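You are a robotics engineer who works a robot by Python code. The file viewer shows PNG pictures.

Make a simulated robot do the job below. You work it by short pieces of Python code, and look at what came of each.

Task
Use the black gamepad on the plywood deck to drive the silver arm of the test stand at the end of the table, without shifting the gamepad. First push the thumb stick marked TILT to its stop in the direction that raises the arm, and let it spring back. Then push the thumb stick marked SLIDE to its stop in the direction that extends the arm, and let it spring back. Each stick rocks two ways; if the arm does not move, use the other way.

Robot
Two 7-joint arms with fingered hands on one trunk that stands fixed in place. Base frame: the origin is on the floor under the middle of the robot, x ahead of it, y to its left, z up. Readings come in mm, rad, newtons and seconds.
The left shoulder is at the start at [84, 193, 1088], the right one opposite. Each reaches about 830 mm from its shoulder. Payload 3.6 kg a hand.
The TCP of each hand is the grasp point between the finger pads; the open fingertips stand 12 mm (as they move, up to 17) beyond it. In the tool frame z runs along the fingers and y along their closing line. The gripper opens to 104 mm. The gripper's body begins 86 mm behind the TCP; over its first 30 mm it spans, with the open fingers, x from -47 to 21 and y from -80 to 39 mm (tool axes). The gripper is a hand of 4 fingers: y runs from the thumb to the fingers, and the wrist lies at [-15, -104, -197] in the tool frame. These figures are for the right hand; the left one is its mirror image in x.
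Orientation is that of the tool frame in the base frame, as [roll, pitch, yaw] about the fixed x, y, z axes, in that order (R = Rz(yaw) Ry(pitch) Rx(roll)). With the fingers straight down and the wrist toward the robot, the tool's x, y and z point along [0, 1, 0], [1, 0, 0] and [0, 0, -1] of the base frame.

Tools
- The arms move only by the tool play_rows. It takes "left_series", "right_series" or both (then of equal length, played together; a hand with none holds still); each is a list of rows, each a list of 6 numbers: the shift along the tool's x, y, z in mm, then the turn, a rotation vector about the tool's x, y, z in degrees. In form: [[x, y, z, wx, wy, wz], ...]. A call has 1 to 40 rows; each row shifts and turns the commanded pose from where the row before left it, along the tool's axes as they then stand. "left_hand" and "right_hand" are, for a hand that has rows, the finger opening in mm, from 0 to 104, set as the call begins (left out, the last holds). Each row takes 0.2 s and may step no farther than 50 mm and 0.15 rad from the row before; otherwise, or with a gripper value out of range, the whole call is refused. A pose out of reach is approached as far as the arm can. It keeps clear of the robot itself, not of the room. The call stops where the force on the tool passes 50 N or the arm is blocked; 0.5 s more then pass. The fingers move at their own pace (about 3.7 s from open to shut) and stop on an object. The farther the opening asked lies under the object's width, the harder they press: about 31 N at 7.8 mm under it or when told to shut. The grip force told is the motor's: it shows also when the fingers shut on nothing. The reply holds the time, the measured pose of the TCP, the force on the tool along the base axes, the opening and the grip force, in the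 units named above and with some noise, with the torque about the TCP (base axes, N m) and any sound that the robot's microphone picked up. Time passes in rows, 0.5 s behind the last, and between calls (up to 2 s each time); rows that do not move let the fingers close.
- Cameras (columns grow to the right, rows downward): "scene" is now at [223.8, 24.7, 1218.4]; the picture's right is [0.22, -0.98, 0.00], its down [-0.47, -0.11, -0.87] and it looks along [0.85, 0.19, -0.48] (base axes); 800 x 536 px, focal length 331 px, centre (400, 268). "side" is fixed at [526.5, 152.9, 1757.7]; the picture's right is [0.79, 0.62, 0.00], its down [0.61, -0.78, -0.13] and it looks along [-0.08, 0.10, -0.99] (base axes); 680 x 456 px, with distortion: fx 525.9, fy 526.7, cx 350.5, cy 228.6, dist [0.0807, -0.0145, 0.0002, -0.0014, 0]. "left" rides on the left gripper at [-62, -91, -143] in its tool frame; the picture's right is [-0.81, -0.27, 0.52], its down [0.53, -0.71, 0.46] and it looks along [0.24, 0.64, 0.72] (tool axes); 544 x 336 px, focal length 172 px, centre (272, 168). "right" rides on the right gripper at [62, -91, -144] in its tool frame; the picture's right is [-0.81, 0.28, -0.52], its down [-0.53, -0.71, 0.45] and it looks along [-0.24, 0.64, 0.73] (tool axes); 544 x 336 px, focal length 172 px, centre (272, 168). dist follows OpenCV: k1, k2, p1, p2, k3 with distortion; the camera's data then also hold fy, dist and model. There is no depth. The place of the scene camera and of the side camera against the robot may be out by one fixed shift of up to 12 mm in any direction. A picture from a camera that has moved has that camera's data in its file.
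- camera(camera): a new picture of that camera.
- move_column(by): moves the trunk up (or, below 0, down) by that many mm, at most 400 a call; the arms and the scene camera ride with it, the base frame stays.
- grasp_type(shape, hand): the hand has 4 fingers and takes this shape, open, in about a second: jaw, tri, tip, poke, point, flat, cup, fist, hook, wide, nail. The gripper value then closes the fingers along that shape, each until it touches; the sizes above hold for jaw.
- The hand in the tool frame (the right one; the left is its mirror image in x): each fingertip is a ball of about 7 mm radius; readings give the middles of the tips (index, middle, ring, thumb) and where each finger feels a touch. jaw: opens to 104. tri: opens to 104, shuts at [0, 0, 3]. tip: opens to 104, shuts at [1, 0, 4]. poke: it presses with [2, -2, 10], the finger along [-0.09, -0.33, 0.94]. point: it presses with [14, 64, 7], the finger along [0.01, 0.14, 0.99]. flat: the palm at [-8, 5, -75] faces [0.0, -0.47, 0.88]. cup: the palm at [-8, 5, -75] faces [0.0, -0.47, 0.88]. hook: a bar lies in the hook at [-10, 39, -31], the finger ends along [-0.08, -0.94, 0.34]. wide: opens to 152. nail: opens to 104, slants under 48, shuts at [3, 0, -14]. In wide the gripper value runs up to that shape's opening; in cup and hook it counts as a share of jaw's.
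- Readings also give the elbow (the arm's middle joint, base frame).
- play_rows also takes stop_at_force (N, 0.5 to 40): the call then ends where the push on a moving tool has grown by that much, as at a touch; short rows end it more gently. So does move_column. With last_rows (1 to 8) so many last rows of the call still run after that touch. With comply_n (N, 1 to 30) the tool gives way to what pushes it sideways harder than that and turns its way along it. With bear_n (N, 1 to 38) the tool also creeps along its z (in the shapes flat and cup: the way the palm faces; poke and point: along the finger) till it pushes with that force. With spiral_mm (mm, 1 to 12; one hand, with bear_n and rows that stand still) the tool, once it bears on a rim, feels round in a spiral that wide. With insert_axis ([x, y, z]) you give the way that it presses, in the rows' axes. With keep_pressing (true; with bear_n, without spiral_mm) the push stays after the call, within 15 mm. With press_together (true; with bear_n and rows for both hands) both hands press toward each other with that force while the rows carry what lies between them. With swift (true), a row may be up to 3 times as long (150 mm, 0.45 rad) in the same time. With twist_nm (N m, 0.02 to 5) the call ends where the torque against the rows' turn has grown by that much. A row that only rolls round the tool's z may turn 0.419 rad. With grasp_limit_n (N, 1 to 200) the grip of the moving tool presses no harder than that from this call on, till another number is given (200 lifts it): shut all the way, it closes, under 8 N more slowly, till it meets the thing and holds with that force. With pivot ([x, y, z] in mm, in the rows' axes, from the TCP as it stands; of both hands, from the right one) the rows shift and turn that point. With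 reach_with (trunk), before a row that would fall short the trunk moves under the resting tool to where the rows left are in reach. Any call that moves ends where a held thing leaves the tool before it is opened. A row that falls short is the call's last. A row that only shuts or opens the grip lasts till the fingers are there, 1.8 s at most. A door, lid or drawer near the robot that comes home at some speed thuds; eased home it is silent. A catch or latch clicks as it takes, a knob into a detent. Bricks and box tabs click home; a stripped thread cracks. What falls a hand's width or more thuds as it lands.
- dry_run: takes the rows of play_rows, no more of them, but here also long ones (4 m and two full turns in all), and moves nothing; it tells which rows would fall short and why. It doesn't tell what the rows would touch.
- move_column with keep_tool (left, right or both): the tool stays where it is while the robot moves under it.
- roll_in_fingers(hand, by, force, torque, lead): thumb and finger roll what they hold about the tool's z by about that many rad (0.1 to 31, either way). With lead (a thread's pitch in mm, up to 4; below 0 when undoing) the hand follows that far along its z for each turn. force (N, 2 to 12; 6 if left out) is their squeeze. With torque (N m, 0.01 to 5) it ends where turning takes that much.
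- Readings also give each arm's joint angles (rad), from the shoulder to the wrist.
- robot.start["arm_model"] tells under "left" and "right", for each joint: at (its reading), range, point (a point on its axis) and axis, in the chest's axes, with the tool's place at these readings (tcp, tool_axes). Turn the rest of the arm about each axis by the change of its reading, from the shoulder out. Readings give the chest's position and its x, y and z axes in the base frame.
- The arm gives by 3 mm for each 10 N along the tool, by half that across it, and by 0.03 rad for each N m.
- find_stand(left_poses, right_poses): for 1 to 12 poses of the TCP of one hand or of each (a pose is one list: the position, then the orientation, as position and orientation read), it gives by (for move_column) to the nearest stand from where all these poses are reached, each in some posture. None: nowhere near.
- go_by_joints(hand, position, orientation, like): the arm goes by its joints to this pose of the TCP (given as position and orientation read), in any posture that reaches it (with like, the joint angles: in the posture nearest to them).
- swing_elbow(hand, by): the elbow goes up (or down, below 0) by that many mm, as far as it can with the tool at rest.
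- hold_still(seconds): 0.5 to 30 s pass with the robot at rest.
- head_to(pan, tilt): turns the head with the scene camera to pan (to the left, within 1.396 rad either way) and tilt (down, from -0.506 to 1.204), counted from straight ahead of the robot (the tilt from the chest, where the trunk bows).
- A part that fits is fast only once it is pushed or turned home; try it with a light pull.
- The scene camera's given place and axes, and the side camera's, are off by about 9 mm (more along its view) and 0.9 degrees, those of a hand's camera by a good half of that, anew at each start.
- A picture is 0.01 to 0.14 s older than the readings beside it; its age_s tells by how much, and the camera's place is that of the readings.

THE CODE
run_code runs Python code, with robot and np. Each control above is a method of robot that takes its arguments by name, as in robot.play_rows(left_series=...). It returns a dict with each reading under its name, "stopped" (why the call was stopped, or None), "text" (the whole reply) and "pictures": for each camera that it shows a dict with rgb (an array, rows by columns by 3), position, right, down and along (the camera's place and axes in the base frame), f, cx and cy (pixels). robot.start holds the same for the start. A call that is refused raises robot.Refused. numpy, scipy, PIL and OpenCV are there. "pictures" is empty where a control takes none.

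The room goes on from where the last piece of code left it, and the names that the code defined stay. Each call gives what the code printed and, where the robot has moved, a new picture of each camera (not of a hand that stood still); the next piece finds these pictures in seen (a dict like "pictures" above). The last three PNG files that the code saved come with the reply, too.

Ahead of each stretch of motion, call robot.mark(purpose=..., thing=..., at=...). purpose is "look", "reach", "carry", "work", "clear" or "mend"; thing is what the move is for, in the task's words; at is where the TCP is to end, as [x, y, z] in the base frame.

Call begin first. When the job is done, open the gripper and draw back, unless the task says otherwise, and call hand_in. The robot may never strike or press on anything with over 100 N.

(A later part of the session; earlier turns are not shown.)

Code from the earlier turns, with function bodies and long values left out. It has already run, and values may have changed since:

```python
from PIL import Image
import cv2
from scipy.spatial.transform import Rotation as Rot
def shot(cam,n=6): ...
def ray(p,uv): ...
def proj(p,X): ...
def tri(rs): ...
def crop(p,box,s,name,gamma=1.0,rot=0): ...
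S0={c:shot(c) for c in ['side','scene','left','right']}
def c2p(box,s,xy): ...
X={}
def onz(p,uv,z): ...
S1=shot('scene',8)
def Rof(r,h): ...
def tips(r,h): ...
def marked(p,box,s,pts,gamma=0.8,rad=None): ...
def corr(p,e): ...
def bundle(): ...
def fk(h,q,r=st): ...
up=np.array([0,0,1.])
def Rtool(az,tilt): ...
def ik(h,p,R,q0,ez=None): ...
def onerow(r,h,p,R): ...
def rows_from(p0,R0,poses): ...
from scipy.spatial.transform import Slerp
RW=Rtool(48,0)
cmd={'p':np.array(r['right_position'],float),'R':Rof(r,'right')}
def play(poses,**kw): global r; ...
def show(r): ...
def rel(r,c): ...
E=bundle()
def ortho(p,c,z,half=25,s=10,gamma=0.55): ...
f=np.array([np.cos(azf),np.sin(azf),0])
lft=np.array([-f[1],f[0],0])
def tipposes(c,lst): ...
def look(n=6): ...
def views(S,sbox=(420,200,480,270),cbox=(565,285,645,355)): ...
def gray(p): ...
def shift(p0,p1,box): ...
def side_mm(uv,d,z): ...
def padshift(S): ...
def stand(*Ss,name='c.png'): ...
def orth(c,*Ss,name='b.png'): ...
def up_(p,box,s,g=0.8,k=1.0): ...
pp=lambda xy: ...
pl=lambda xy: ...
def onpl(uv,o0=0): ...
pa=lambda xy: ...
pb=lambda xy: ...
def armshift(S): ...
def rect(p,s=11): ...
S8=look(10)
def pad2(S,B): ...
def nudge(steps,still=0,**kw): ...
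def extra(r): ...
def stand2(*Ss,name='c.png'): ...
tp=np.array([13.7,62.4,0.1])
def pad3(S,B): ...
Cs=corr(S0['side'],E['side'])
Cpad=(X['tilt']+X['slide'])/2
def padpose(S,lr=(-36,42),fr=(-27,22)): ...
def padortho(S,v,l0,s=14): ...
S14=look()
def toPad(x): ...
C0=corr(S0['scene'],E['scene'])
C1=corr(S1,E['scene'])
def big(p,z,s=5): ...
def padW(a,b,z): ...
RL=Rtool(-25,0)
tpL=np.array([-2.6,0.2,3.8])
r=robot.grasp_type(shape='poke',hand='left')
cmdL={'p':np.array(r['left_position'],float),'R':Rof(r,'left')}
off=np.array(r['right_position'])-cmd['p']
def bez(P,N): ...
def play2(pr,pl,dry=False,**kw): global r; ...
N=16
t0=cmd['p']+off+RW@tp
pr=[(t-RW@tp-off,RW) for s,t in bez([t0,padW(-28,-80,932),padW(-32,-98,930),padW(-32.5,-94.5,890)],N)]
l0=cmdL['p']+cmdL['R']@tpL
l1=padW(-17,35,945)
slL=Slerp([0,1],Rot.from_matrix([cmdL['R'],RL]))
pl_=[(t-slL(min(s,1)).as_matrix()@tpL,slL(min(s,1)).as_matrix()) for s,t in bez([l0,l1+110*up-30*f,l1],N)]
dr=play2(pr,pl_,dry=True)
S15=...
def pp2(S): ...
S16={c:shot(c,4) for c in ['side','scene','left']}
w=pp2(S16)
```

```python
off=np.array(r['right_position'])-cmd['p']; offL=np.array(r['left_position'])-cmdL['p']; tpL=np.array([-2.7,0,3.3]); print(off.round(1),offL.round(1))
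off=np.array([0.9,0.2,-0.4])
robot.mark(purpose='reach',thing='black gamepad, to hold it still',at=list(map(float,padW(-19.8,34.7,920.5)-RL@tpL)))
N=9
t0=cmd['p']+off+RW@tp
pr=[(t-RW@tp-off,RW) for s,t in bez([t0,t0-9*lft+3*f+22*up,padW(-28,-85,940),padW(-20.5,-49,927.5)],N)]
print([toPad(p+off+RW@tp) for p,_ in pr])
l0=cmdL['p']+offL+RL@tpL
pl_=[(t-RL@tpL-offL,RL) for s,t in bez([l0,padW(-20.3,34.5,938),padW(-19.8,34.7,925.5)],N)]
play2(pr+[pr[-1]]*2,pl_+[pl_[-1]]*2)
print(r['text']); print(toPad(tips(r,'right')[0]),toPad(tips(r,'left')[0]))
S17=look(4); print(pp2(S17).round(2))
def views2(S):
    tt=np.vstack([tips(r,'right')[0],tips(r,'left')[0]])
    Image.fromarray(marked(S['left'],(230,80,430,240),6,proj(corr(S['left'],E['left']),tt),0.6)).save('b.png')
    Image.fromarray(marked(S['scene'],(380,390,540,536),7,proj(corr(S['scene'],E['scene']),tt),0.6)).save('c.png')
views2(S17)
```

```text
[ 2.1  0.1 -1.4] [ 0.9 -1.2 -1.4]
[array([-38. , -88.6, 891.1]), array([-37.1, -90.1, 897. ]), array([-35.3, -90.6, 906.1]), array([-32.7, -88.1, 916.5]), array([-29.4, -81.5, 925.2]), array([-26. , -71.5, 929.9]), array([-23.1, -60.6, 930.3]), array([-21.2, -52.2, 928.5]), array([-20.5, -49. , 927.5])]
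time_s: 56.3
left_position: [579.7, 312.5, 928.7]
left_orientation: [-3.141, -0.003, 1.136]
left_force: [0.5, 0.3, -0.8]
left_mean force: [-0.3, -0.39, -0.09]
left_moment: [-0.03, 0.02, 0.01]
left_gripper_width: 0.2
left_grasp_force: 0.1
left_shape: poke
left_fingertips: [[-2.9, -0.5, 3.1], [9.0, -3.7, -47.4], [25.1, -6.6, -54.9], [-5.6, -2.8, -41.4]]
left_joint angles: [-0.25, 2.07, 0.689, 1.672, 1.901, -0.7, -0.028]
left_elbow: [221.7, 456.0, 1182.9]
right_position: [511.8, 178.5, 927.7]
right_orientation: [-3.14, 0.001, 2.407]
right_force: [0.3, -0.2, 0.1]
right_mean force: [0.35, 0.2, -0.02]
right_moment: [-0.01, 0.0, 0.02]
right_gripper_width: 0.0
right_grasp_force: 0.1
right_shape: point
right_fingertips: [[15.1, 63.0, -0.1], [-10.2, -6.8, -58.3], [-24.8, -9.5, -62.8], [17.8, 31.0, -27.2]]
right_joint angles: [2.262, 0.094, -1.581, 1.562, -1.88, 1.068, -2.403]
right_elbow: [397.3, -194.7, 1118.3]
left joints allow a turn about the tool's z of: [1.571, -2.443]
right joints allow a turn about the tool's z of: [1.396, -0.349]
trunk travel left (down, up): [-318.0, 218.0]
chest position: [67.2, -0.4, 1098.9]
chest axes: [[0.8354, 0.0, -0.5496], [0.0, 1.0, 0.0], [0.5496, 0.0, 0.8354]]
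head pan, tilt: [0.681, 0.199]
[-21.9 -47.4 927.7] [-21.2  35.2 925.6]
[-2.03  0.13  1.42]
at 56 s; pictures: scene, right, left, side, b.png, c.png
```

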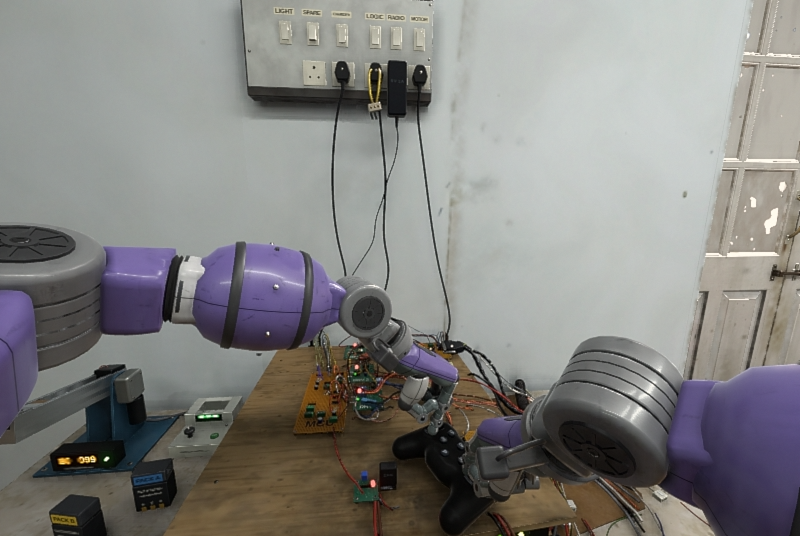

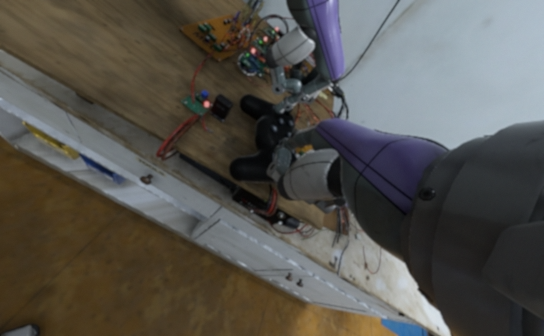

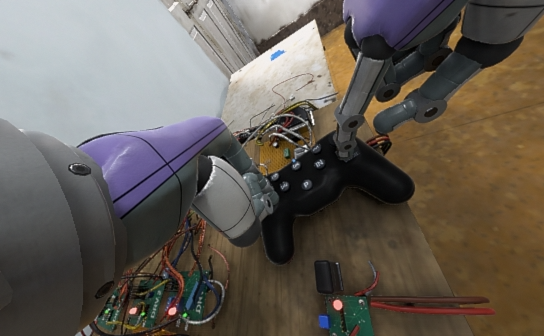

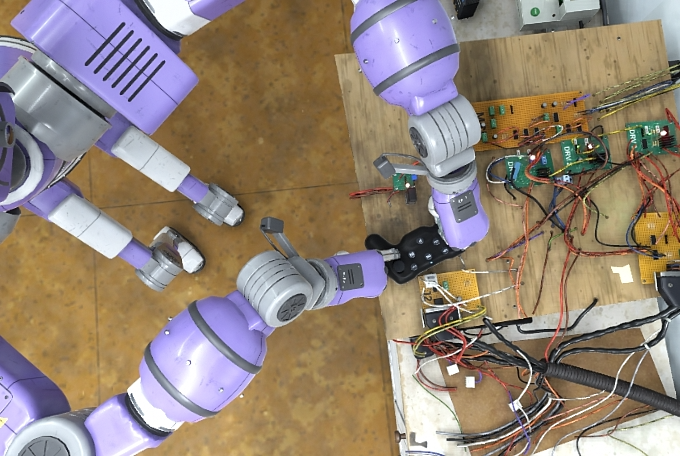

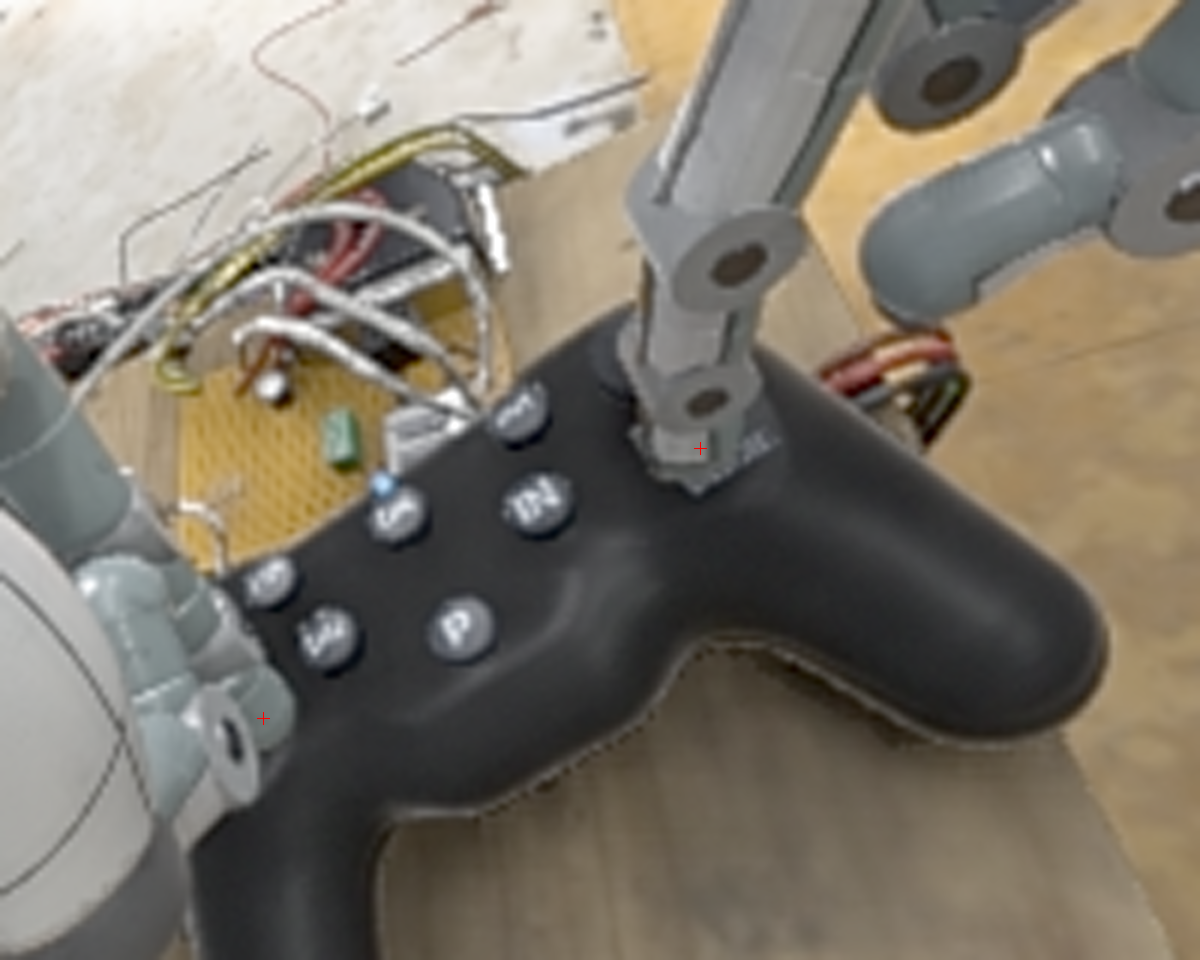

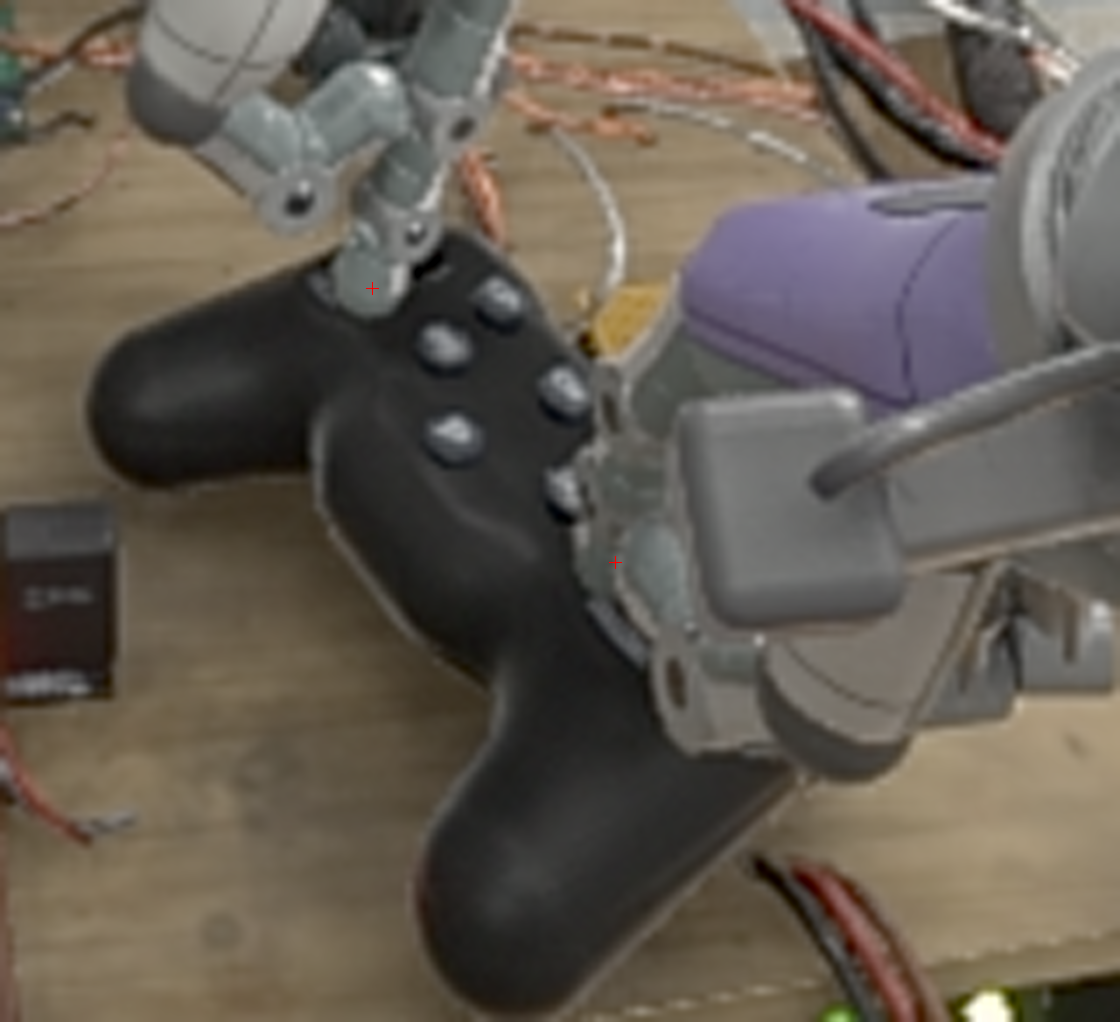

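```python
def nudgeL(steps,still=0,**kw):
    p=cmdL['p'].copy(); poses=[]
    for a,b,h in steps:
        p=p+a*f+b*lft+h*up; poses.append((p,cmdL['R']))
    return play2(None,poses+[poses[-1]]*still,**kw)
robot.mark(purpose='work',thing='black gamepad, to hold it still',at=list(map(float,padW(-19.8,34.7,920.5)-RL@tpL)))
nudgeL([(.7,-.2,-1),(.7,-.2,-1)]+[(0,0,-.7)]*11,stop_at_force=3)
print(r['text']); print(toPad(tips(r,'left')[0]))
S18=look(4); print(pp2(S18).round(2)); views2(S18)
```

```text
time_s: 58.4
left_position: [580.7, 311.0, 926.2]
left_orientation: [-3.141, -0.003, 1.136]
left_force: [0.0, 0.9, -0.5]
left_moment: [-0.02, 0.0, -0.01]
left_gripper_width: 0.2
left_grasp_force: 0.1
left_shape: poke
left_fingertips: [[-1.3, -0.8, 3.6], [9.0, -3.7, -47.4], [25.1, -6.6, -54.9], [-5.6, -2.8, -41.4]]
left_joint angles: [-0.258, 2.075, 0.689, 1.67, 1.897, -0.689, -0.026]
left_elbow: [220.7, 459.1, 1184.5]
right_position: [511.7, 178.4, 927.7]
right_orientation: [-3.14, 0.001, 2.407]
right_force: [0.8, -0.2, 0.4]
right_moment: [0.01, 0.01, 0.0]
right_gripper_width: 0.0
right_grasp_force: 0.1
right_shape: point
right_fingertips: [[15.1, 63.0, -0.1], [-10.2, -6.8, -58.3], [-24.8, -9.5, -62.8], [17.8, 31.0, -27.2]]
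right_joint angles: [2.262, 0.094, -1.581, 1.562, -1.88, 1.068, -2.402]
right_elbow: [397.3, -194.7, 1118.3]
left joints allow a turn about the tool's z of: [1.571, -2.443]
trunk travel left (down, up): [-318.0, 218.0]
chest position: [67.1, -0.4, 1098.9]
chest axes: [[0.8355, 0.0, -0.5496], [0.0, 1.0, 0.0], [0.5496, 0.0, 0.8355]]
head pan, tilt: [0.681, 0.199]
stopped in row 8 (left hand): the force on the tool changed by as much as was asked; the commanded pose now lies on the row's line, as far along as the tool got
[-19.9  35.9 922.6]
[-2.02  0.12  1.41]
at 58 s; pictures: scene, left, side, b.png, c.png
```

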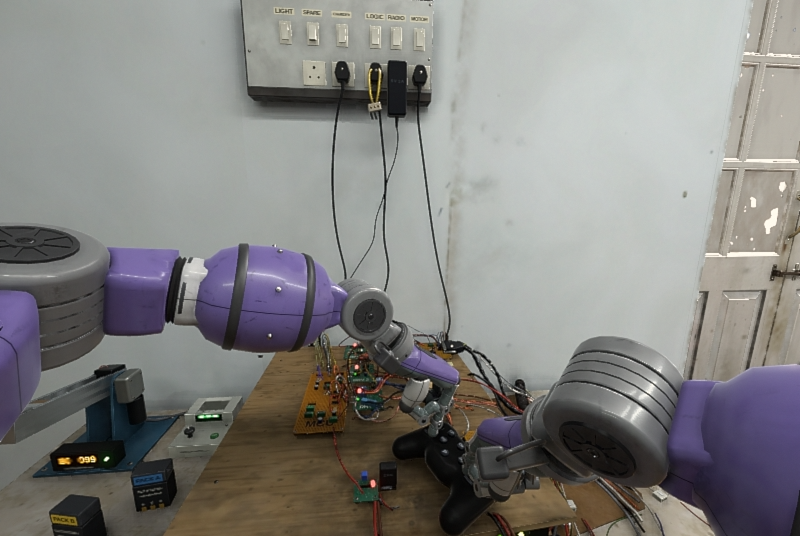

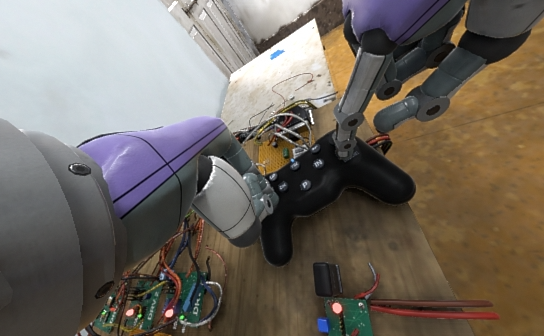

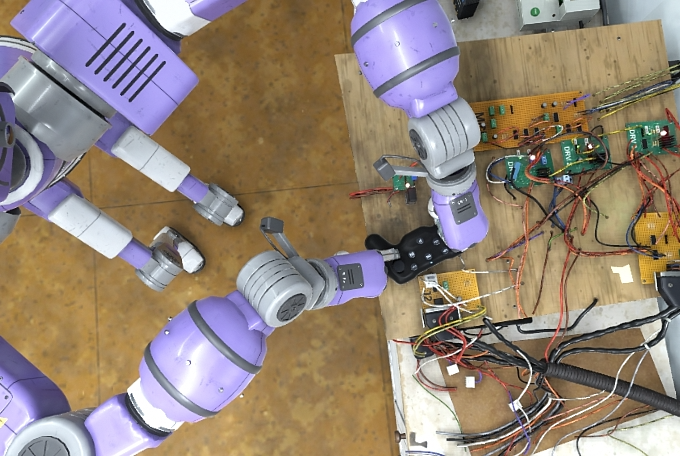

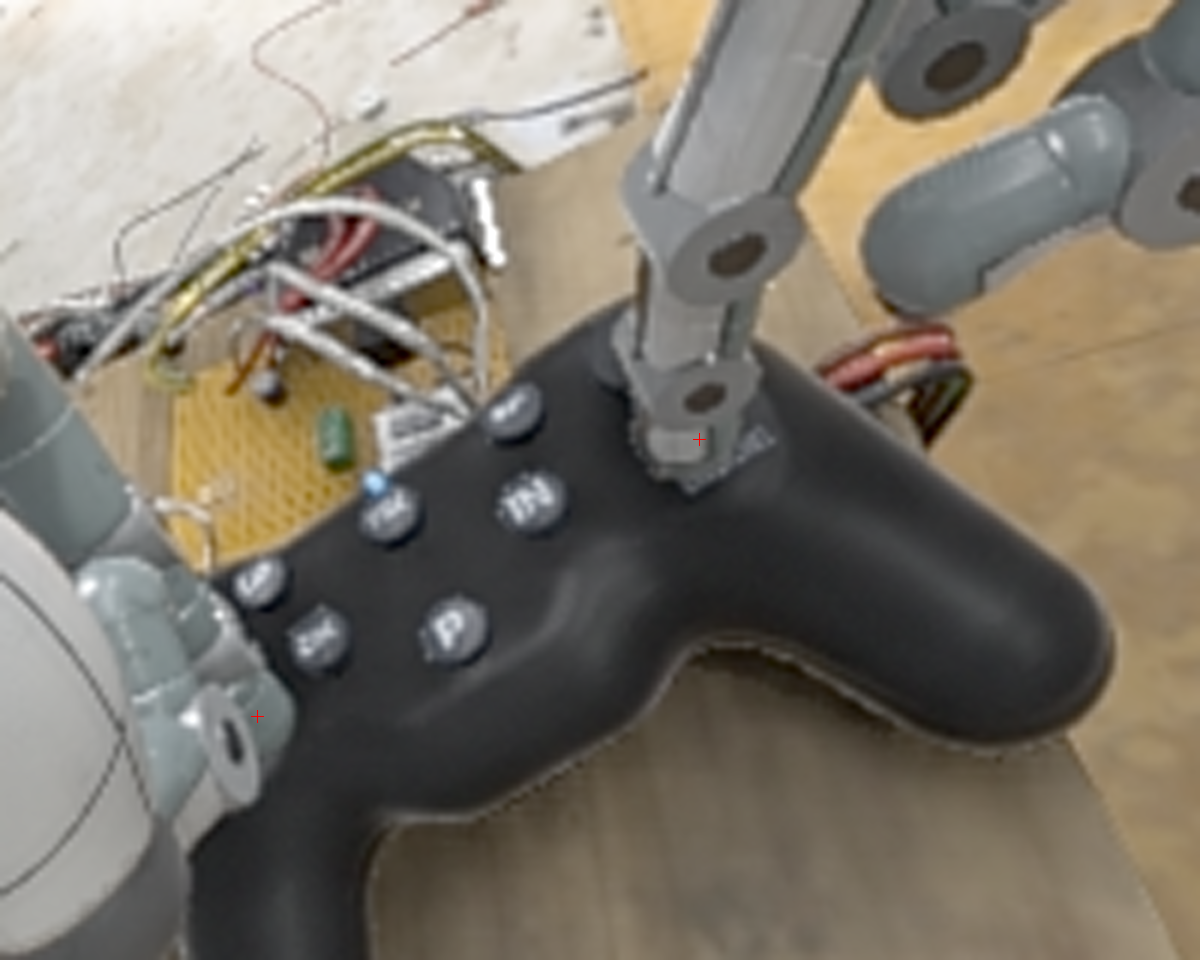

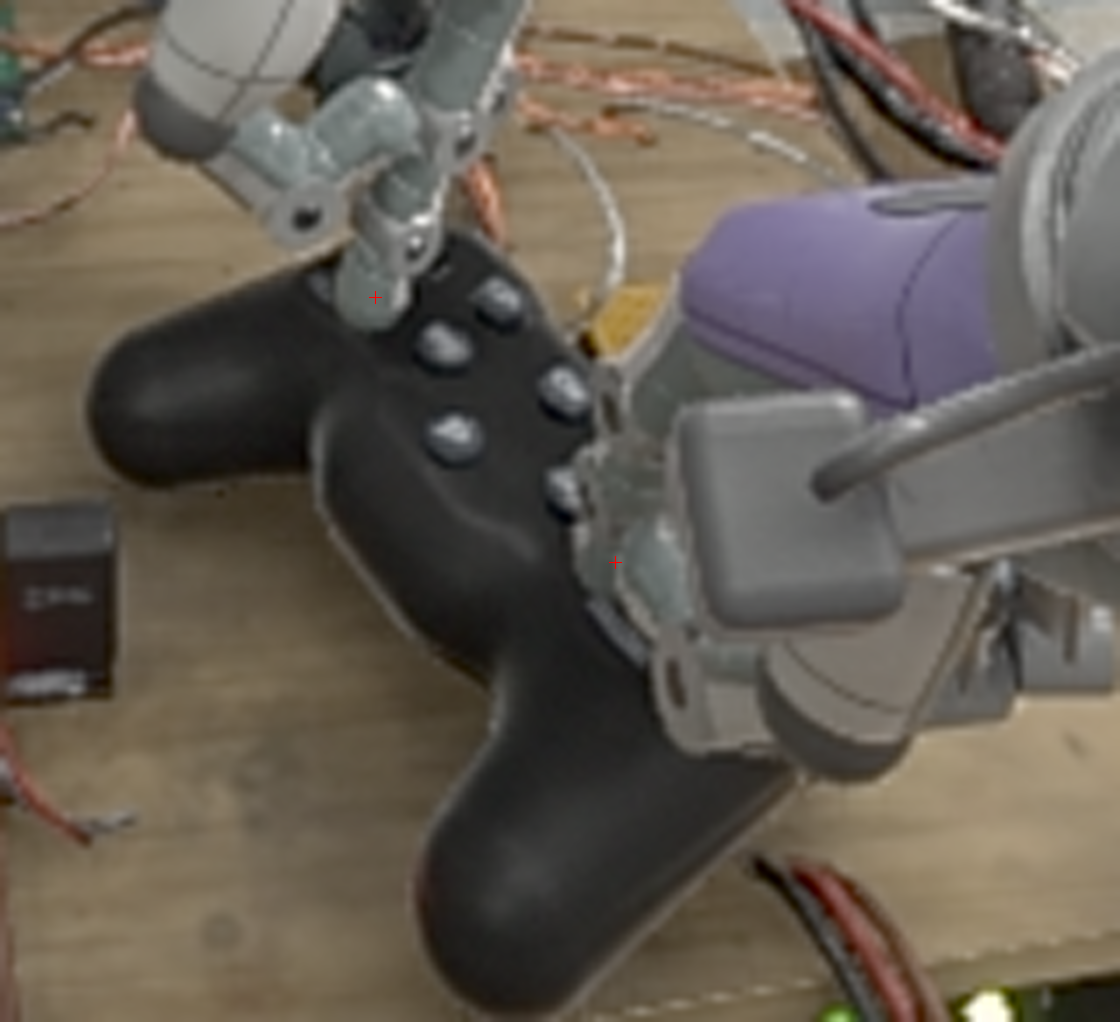

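```python
cmdL['p']=np.array(r['left_position'],float)
nudgeL([(0,0,-1.1),(0,0,-1.1)],still=3)
print(r['time_s'],r['left_position'],r['left_mean force'],r.get('left_touch'),r['left_fingertips'][0],r['right_mean force'] if 'right_mean force' in r else None,extra(r))
S19=look(3); print(pp2(S19).round(2))
```

```text
59.6 [581.1, 310.7, 925.8] [-0.08, -0.58, 3.39] [[-5.3, 2.6, 10.0], None, None, None] [-1.3, -0.8, 3.6] [-0.16, -0.15, 0.0] ["left joints allow a turn about the tool's z of: [1.571, -2.443]"]
[-2.03  0.13  1.43]
at 60 s; pictures: scene, side
```

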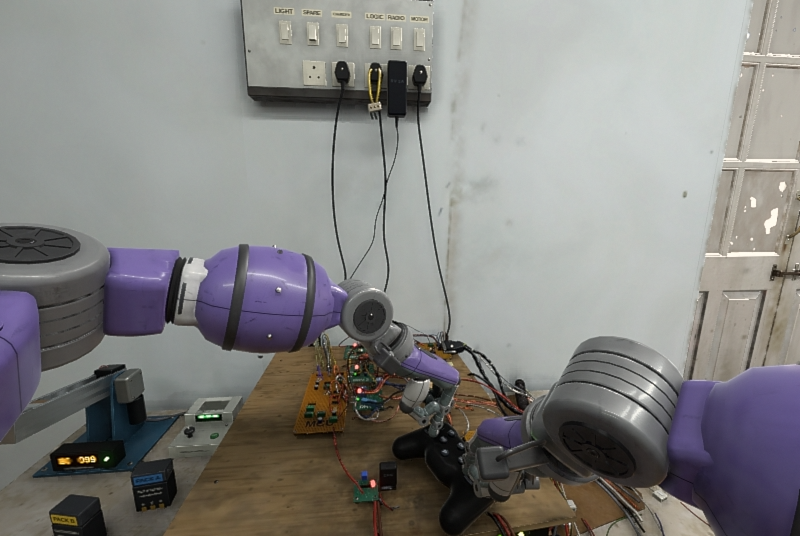

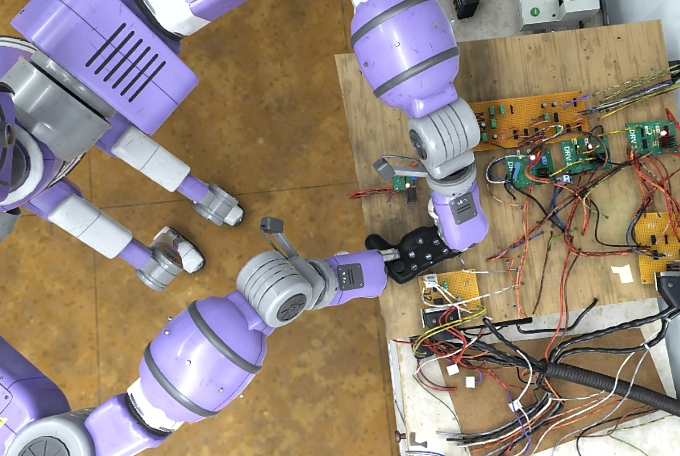

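```python
def path(c,steps):
    p=c['p'].copy(); out=[]
    for a,b,h in steps:
        p=p+a*f+b*lft+h*up; out.append((p,c['R']))
    return out
Z=(0,0,0); v=pp2(S19); hist=[]; vv=[]; F1=np.array([0.1,0.0,0.0])
robot.mark(purpose='work',thing='thumb stick marked SLIDE',at=list(map(float,np.array(r['right_position'])+14.5*f+1.5*up)))
first=[(1.5,0,0),(2.5,.05,.1),(2.3,.05,.5),(2.2,.05,.45),(1.8,.05,.3),(1.4,.03,.1),(1.0,.02,0)]
tot=0
for i in range(6):
    if i==0: play2(path(cmd,first+[Z]*3),path(cmdL,[(0,0,-.6),(0,0,-.5)]+[Z]*8)); tot+=sum(s[0] for s in first)
    else: nudge([(1.0 if i<3 else .7,.02,0)],still=3); tot+=1.0 if i<3 else .7
    S={c:shot(c,2) for c in ['side','left']}; hist.append(S); w=pp2(S); vv.append(w)
    Ff=-(np.array(r['right_mean force'])-F1)@f
    print(r['time_s'],round(tot,1),toPad(np.array(r['right_position'])+RW@tp),round(Ff,2),r['right_mean force'],r.get('left_mean force'),r.get('right_touch'),w.round(2),[e for e in extra(r) if 'joints' not in e])
    if abs(w[2]-v[2])>0.5 or Ff>2.0: break
Image.fromarray(np.hstack([padortho(S,u,-50,s=9) for S,u in zip([S19]+hist[-4:],[v]+vv[-4:])])).save('a.png')
Image.fromarray(np.hstack([marked(S['left'],(305,110,375,180),8,[],0.55) for S in [S19,hist[0],hist[-1]]])).save('b.png')
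```

```text
62.1 12.7 [ -7.6 -50.4 929. ] 1.0 [-0.59, 0.89, -0.04] [-0.94, -0.55, 6.91] [[7.6, 63.5, 1.0], None, None, None] [-0.32  0.52  2.74] []
at 62 s; pictures: scene, right, side, a.png, b.png
```

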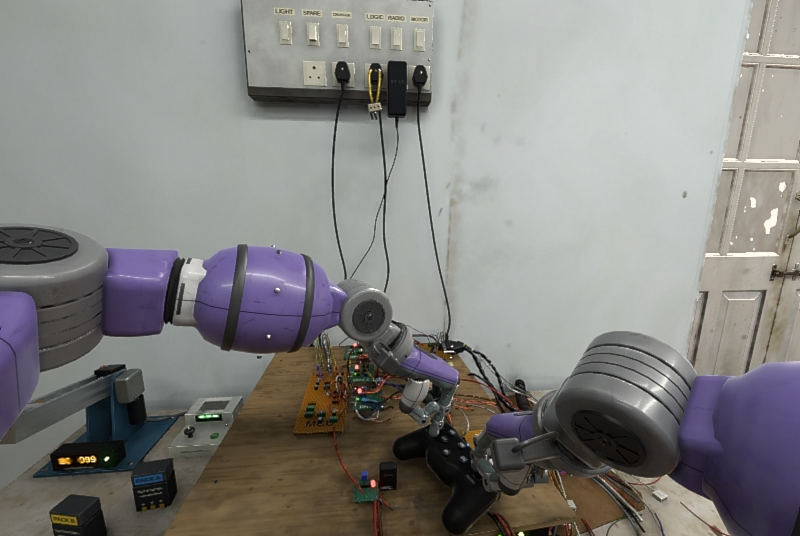

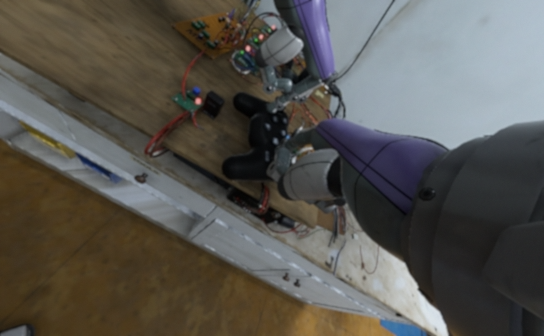

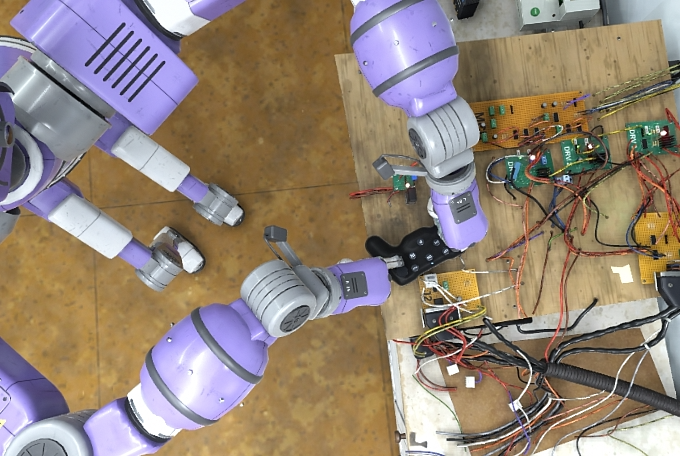

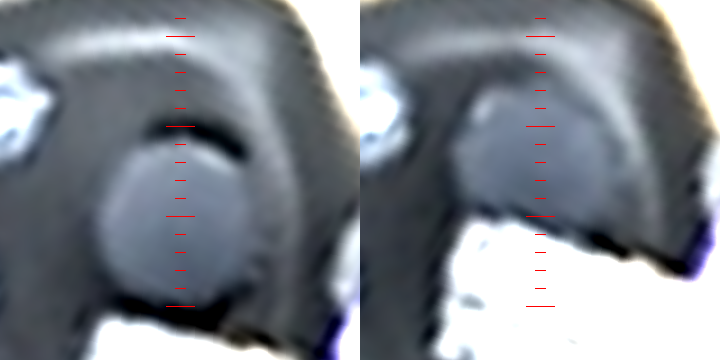

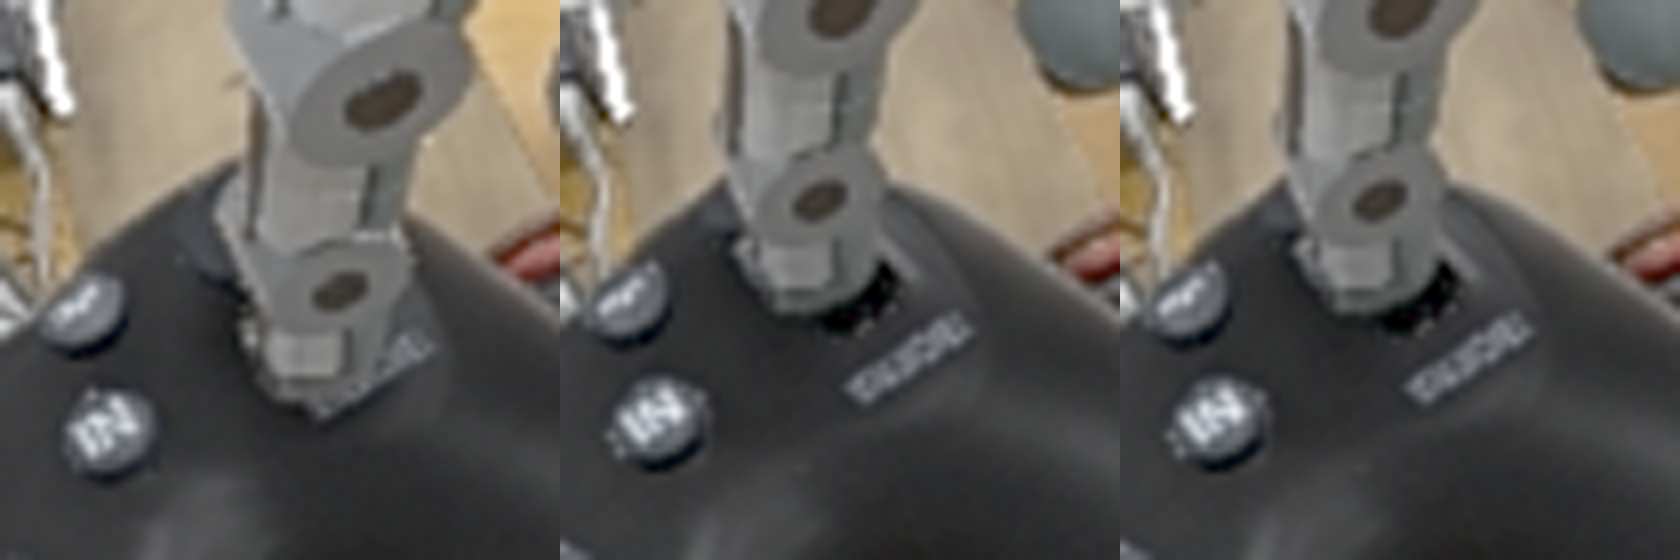

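```python
Sa=hist[-1]; v=vv[-1]; hist=[]; vv=[]
for d_ in [1.0,1.0,0.8,0.7,0.7,0.6]:
    nudge([(d_,.05,0.05)],still=3); tot+=d_
    S={c:shot(c,3) for c in ['side','left']}; hist.append(S); w=pp2(S); vv.append(w)
    Ff=-(np.array(r['right_mean force'])-F1)@f
    print(r['time_s'],round(tot,1),toPad(np.array(r['right_position'])+RW@tp),round(Ff,2),r['right_mean force'],r.get('left_mean force'),r['left_position'],r.get('right_touch'),w.round(2),[e for e in extra(r) if 'joints' not in e])
    if abs(w[2]-v[2])>0.6 or Ff>2.0: break
Image.fromarray(np.hstack([padortho(S,u,-50,s=9) for S,u in zip([Sa]+hist[-4:],[v]+vv[-4:])])).save('a.png')
Image.fromarray(np.hstack([marked(S['left'],(305,110,375,180),8,[],0.55) for S in [Sa,hist[0],hist[-1]]])).save('b.png')
```

```text
63.5 13.7 [ -6.1 -48.8 928.6] 1.12 [-0.83, 0.65, -0.03] [-0.37, -0.88, 5.97] [579.7, 311.9, 925.9] [[8.7, 62.7, 1.5], None, None, None] [-0.34  0.54  2.74] []
64.5 14.7 [ -6.9 -49.4 928.8] 0.99 [-0.47, 1.14, 0.18] [-0.69, -0.48, 6.68] [579.5, 311.9, 926.3] [[7.8, 63.0, 1.7], None, None, None] [-0.34  0.53  2.76] ['heard: thud']
65.4 15.5 [ -6.9 -49.4 928.8] 1.6 [-1.23, 0.93, 0.69] [-0.54, -0.54, 6.41] [579.7, 311.8, 926.1] [[8.1, 63.8, 2.7], None, None, None] [-0.34  0.54  2.76] []
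66.6 16.2 [ -5.3 -48.7 930.4] 1.85 [-1.54, 0.86, 0.89] [-0.05, -0.79, 5.73] [579.4, 311.9, 926.1] [[8.6, 63.3, 1.4], None, None, None] [-0.35  0.54  2.81] []
67.9 16.9 [ -5.3 -49.2 929.7] 2.14 [-1.75, 1.1, 0.92] [-1.96, -0.2, 6.71] [579.8, 310.8, 925.8] [[9.0, 62.9, 2.8], None, None, None] [-0.28  0.57  2.67] []
at 68 s; pictures: scene, right, side, a.png, b.png
```

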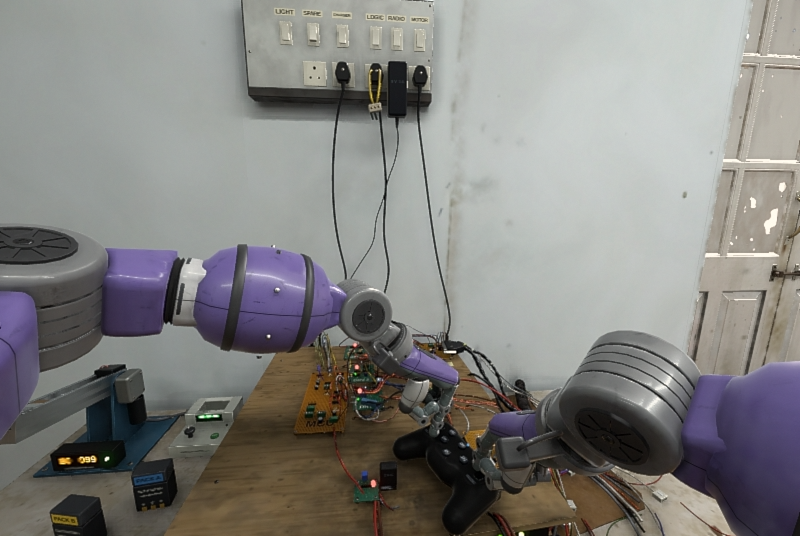

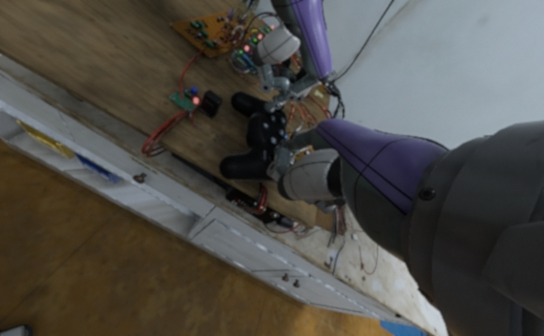

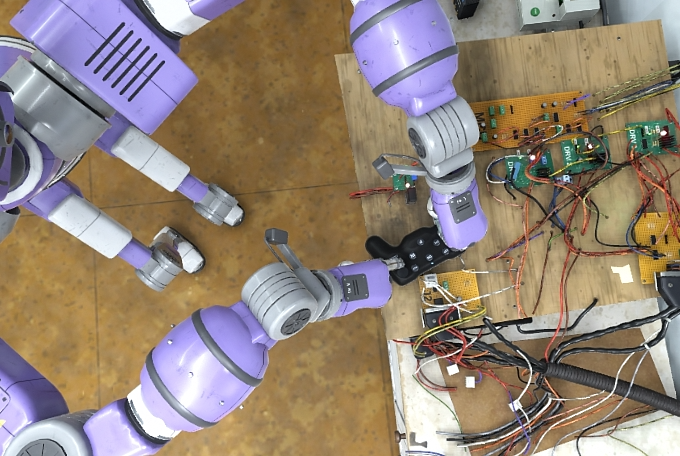

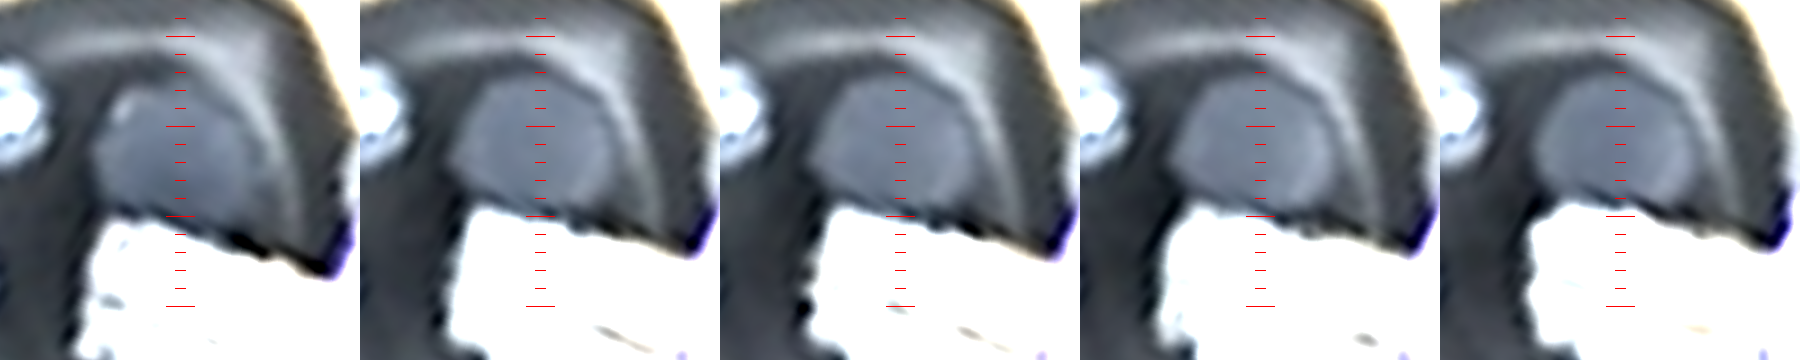

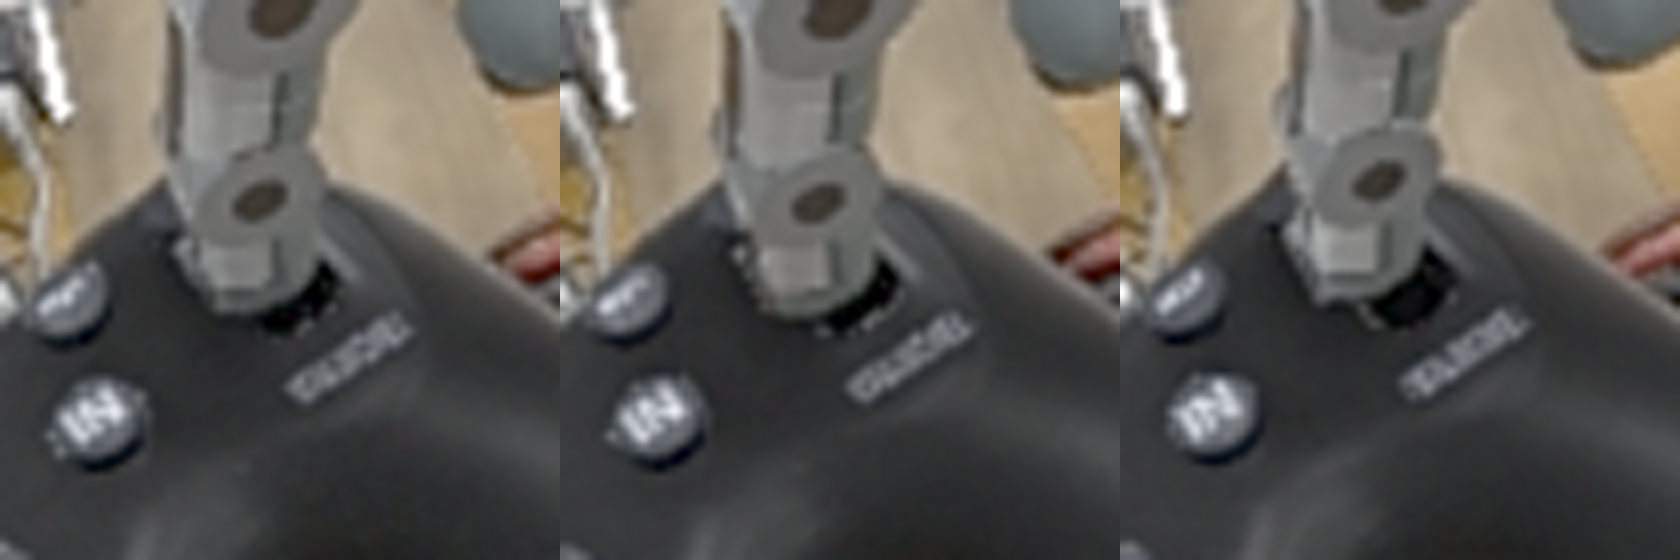

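```python
robot.mark(purpose='clear',thing='thumb stick marked SLIDE',at=list(map(float,np.array(r['right_position'])-15*f+8*up)))
nudge([(-3,-.1,0),(-3.2,-.15,-.1),(-3.2,-.15,-.4),(-3,-.1,-.3),(-2.6,0,2),(-1.5,-1,6)])
print(r['time_s'],r.get('right_touch'),[e for e in extra(r) if 'joints' not in e])
w=pp2({'side':shot('side',3)}); print(w.round(2))
dr_=float(np.clip(np.radians(w[2]-0.2)*57,0,2.6))
if dr_>0.8:
    robot.mark(purpose='mend',thing='black gamepad',at=list(map(float,np.array(r['left_position'])+dr_*f)))
    nudgeL([(dr_/3,.1,.3)]*3,still=2)
    print(r['time_s'],r['left_mean force'],r.get('left_touch'),r['left_position'])
S20=look(4); w=pp2(S20); print(w.round(2))
Image.fromarray(np.hstack([big(Cs,905),big(corr(S20['side'],E['side']),905)])).save('a.png')
```

```text
69.6 None []
[-0.16  0.53  2.41]
70.6 [-1.69, 0.43, 6.26] [[-4.6, 7.6, 10.9], None, None, None] [582.0, 311.1, 926.1]
[-0.19  0.53  2.35]
at 71 s; pictures: scene, right, side, a.png
```

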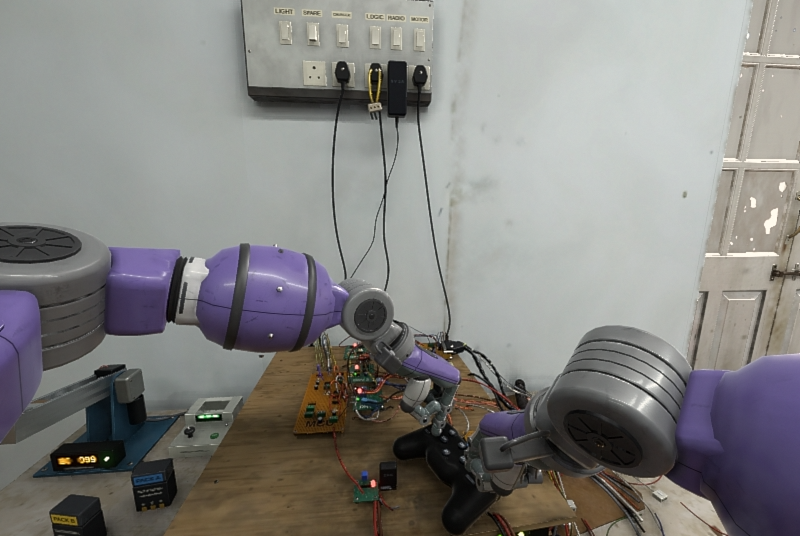

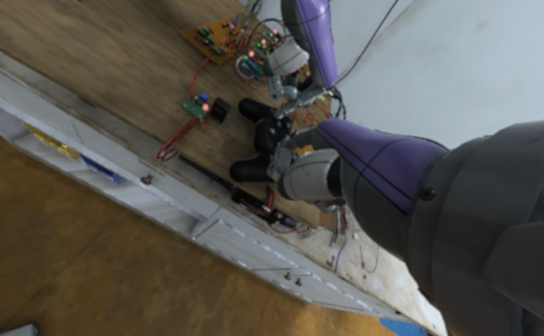

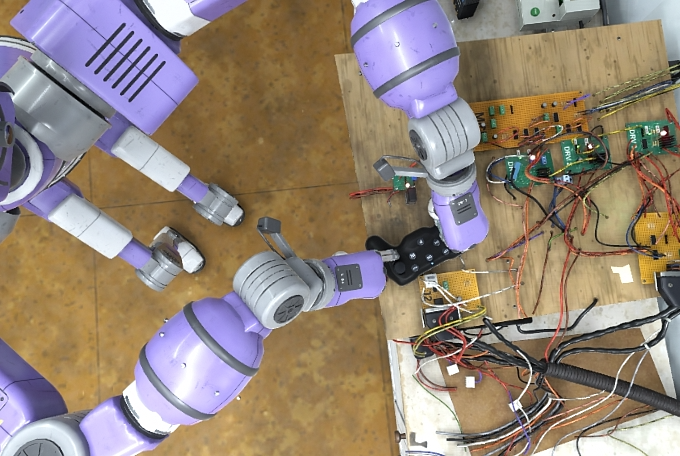

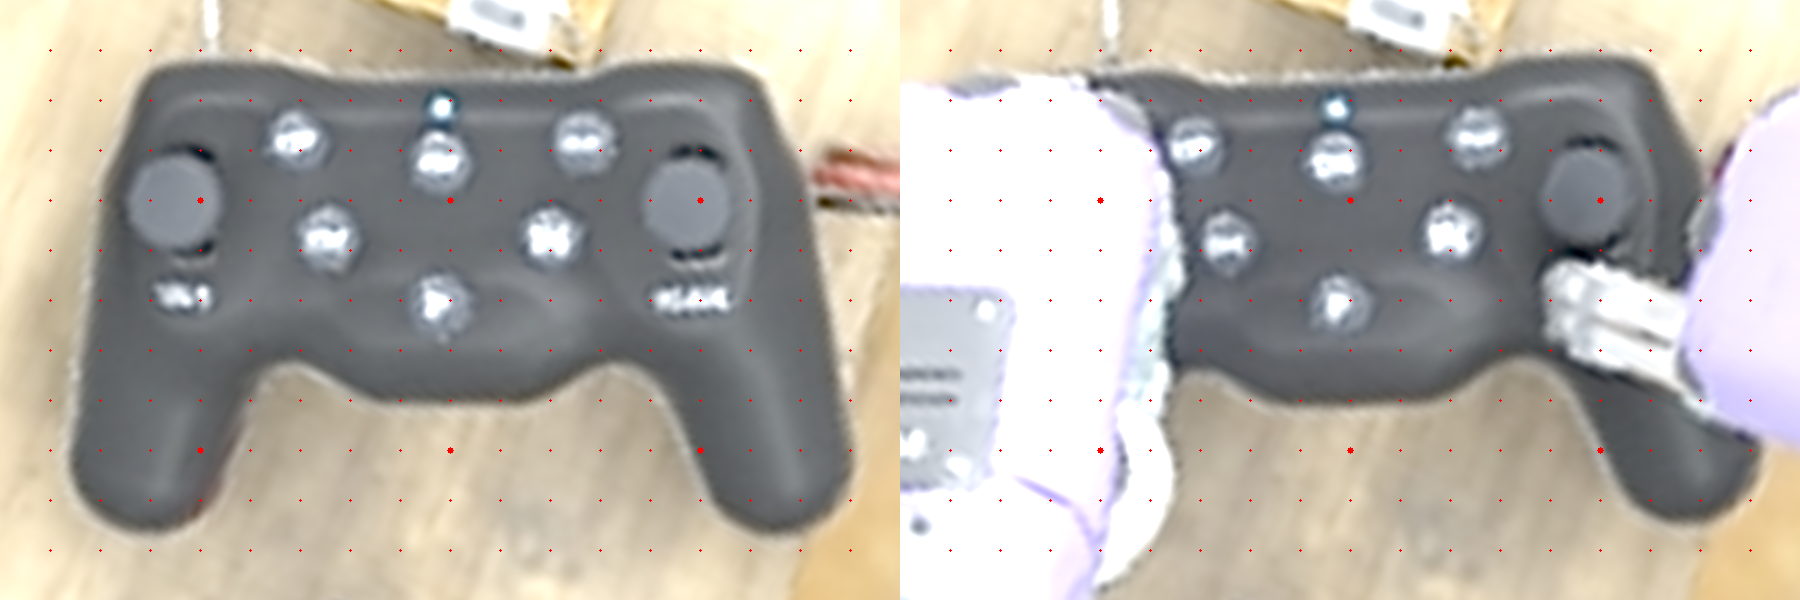

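```python
pR=cmd['p'].copy(); pL=cmdL['p'].copy()
eR=np.array([470,10,1100.]); eL=np.array([410,372,1150.])
robot.mark(purpose='clear',thing='black gamepad',at=list(map(float,eL)))
lead=[(-.7,0,1.5),(-.7,0,3),(-.6,0,7)]
pl_=path(cmdL,lead); pr=path(cmd,[(0,0,2),(0,0,4),(0,0,8)])
N=13
sR=Slerp([0,1],Rot.from_matrix([RW,Rtool(20,0)])); sL=Slerp([0,1],Rot.from_matrix([RL,Rtool(-8,0)]))
def bez2(P,N):
    out=[]
    for i in range(1,N+1):
        u=i/N; s=0.5*u+2*u*u-1.5*u**3
        out.append((min(s,1),(1-s)**2*P[0]+2*s*(1-s)*P[1]+s*s*P[2]))
    return out
pr+=[(p,sR(s).as_matrix()) for s,p in bez2([pr[-1][0],pr[-1][0]+110*up,eR],N)]
pl_+=[(p,sL(s).as_matrix()) for s,p in bez2([pl_[-1][0],pl_[-1][0]+120*up-15*f,eL],N)]
dr=play2(pr,pl_,dry=True); print(dr)
if dr.startswith('every row'):
    play2(pr,pl_); print(r['stopped'],extra(r))
    robot.grasp_type(shape='jaw',hand='left'); r=robot.grasp_type(shape='jaw',hand='right'); print(r['text'])
    S21=look(5); print(padpose(S21).round(2))
    Image.fromarray(np.hstack([big(Cs,915),big(corr(S21['side'],E['side']),915)])).save('a.png'); stand2(S8,S21)
```

```text
every row is in reach
left fingertips at the last pose, as now bent (base frame): [[412.0, 370.0, 1145.0], [407.0, 382.0, 1196.0], [406.0, 398.0, 1204.0], [406.0, 367.0, 1190.0]]
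right fingertips at the last pose, as now bent (base frame): [[525.0, 44.0, 1100.0], [468.0, -1.0, 1158.0], [471.0, -16.0, 1163.0], [494.0, 38.0, 1127.0]]
None ["left joints allow a turn about the tool's z of: [1.745, -2.269]"]
time_s: 76.1
left_position: [409.8, 370.5, 1150.5]
left_orientation: [-3.141, 0.003, 1.434]
left_force: [-0.1, -0.3, -0.2]
left_moment: [-0.03, -0.02, -0.04]
left_gripper_width: 97.9
left_grasp_force: 0.1
left_shape: jaw
left_fingertips: [[-6.3, 55.1, 4.1], [10.8, 59.5, 3.8], [27.2, 59.4, 0.5], [0.3, -59.2, 1.7]]
left_joint angles: [0.62, 1.763, 0.719, 1.881, 1.831, -1.588, 0.33]
left_elbow: [103.6, 496.1, 1169.2]
right_position: [469.7, 9.9, 1100.8]
right_orientation: [-3.138, 0.004, 1.923]
right_force: [0.0, -0.1, -0.4]
right_moment: [0.03, -0.03, 0.0]
right_gripper_width: 96.8
right_grasp_force: 0.2
right_shape: jaw
right_fingertips: [[5.9, 57.2, 3.1], [-11.0, 56.0, 4.0], [-27.1, 52.3, 1.8], [1.1, -56.5, 1.9]]
right_joint angles: [2.616, 0.496, -1.388, 1.918, -1.621, 1.517, -2.025]
right_elbow: [337.7, -315.8, 1223.0]
trunk travel left (down, up): [-318.0, 218.0]
chest position: [66.7, -0.3, 1098.6]
chest axes: [[0.8357, 0.0, -0.5493], [0.0, 1.0, 0.0], [0.5493, 0.0, 0.8357]]
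head pan, tilt: [0.681, 0.199]
[-0.2   0.78  2.12]
at 78 s; pictures: scene, right, left, side, a.png, c.png
```

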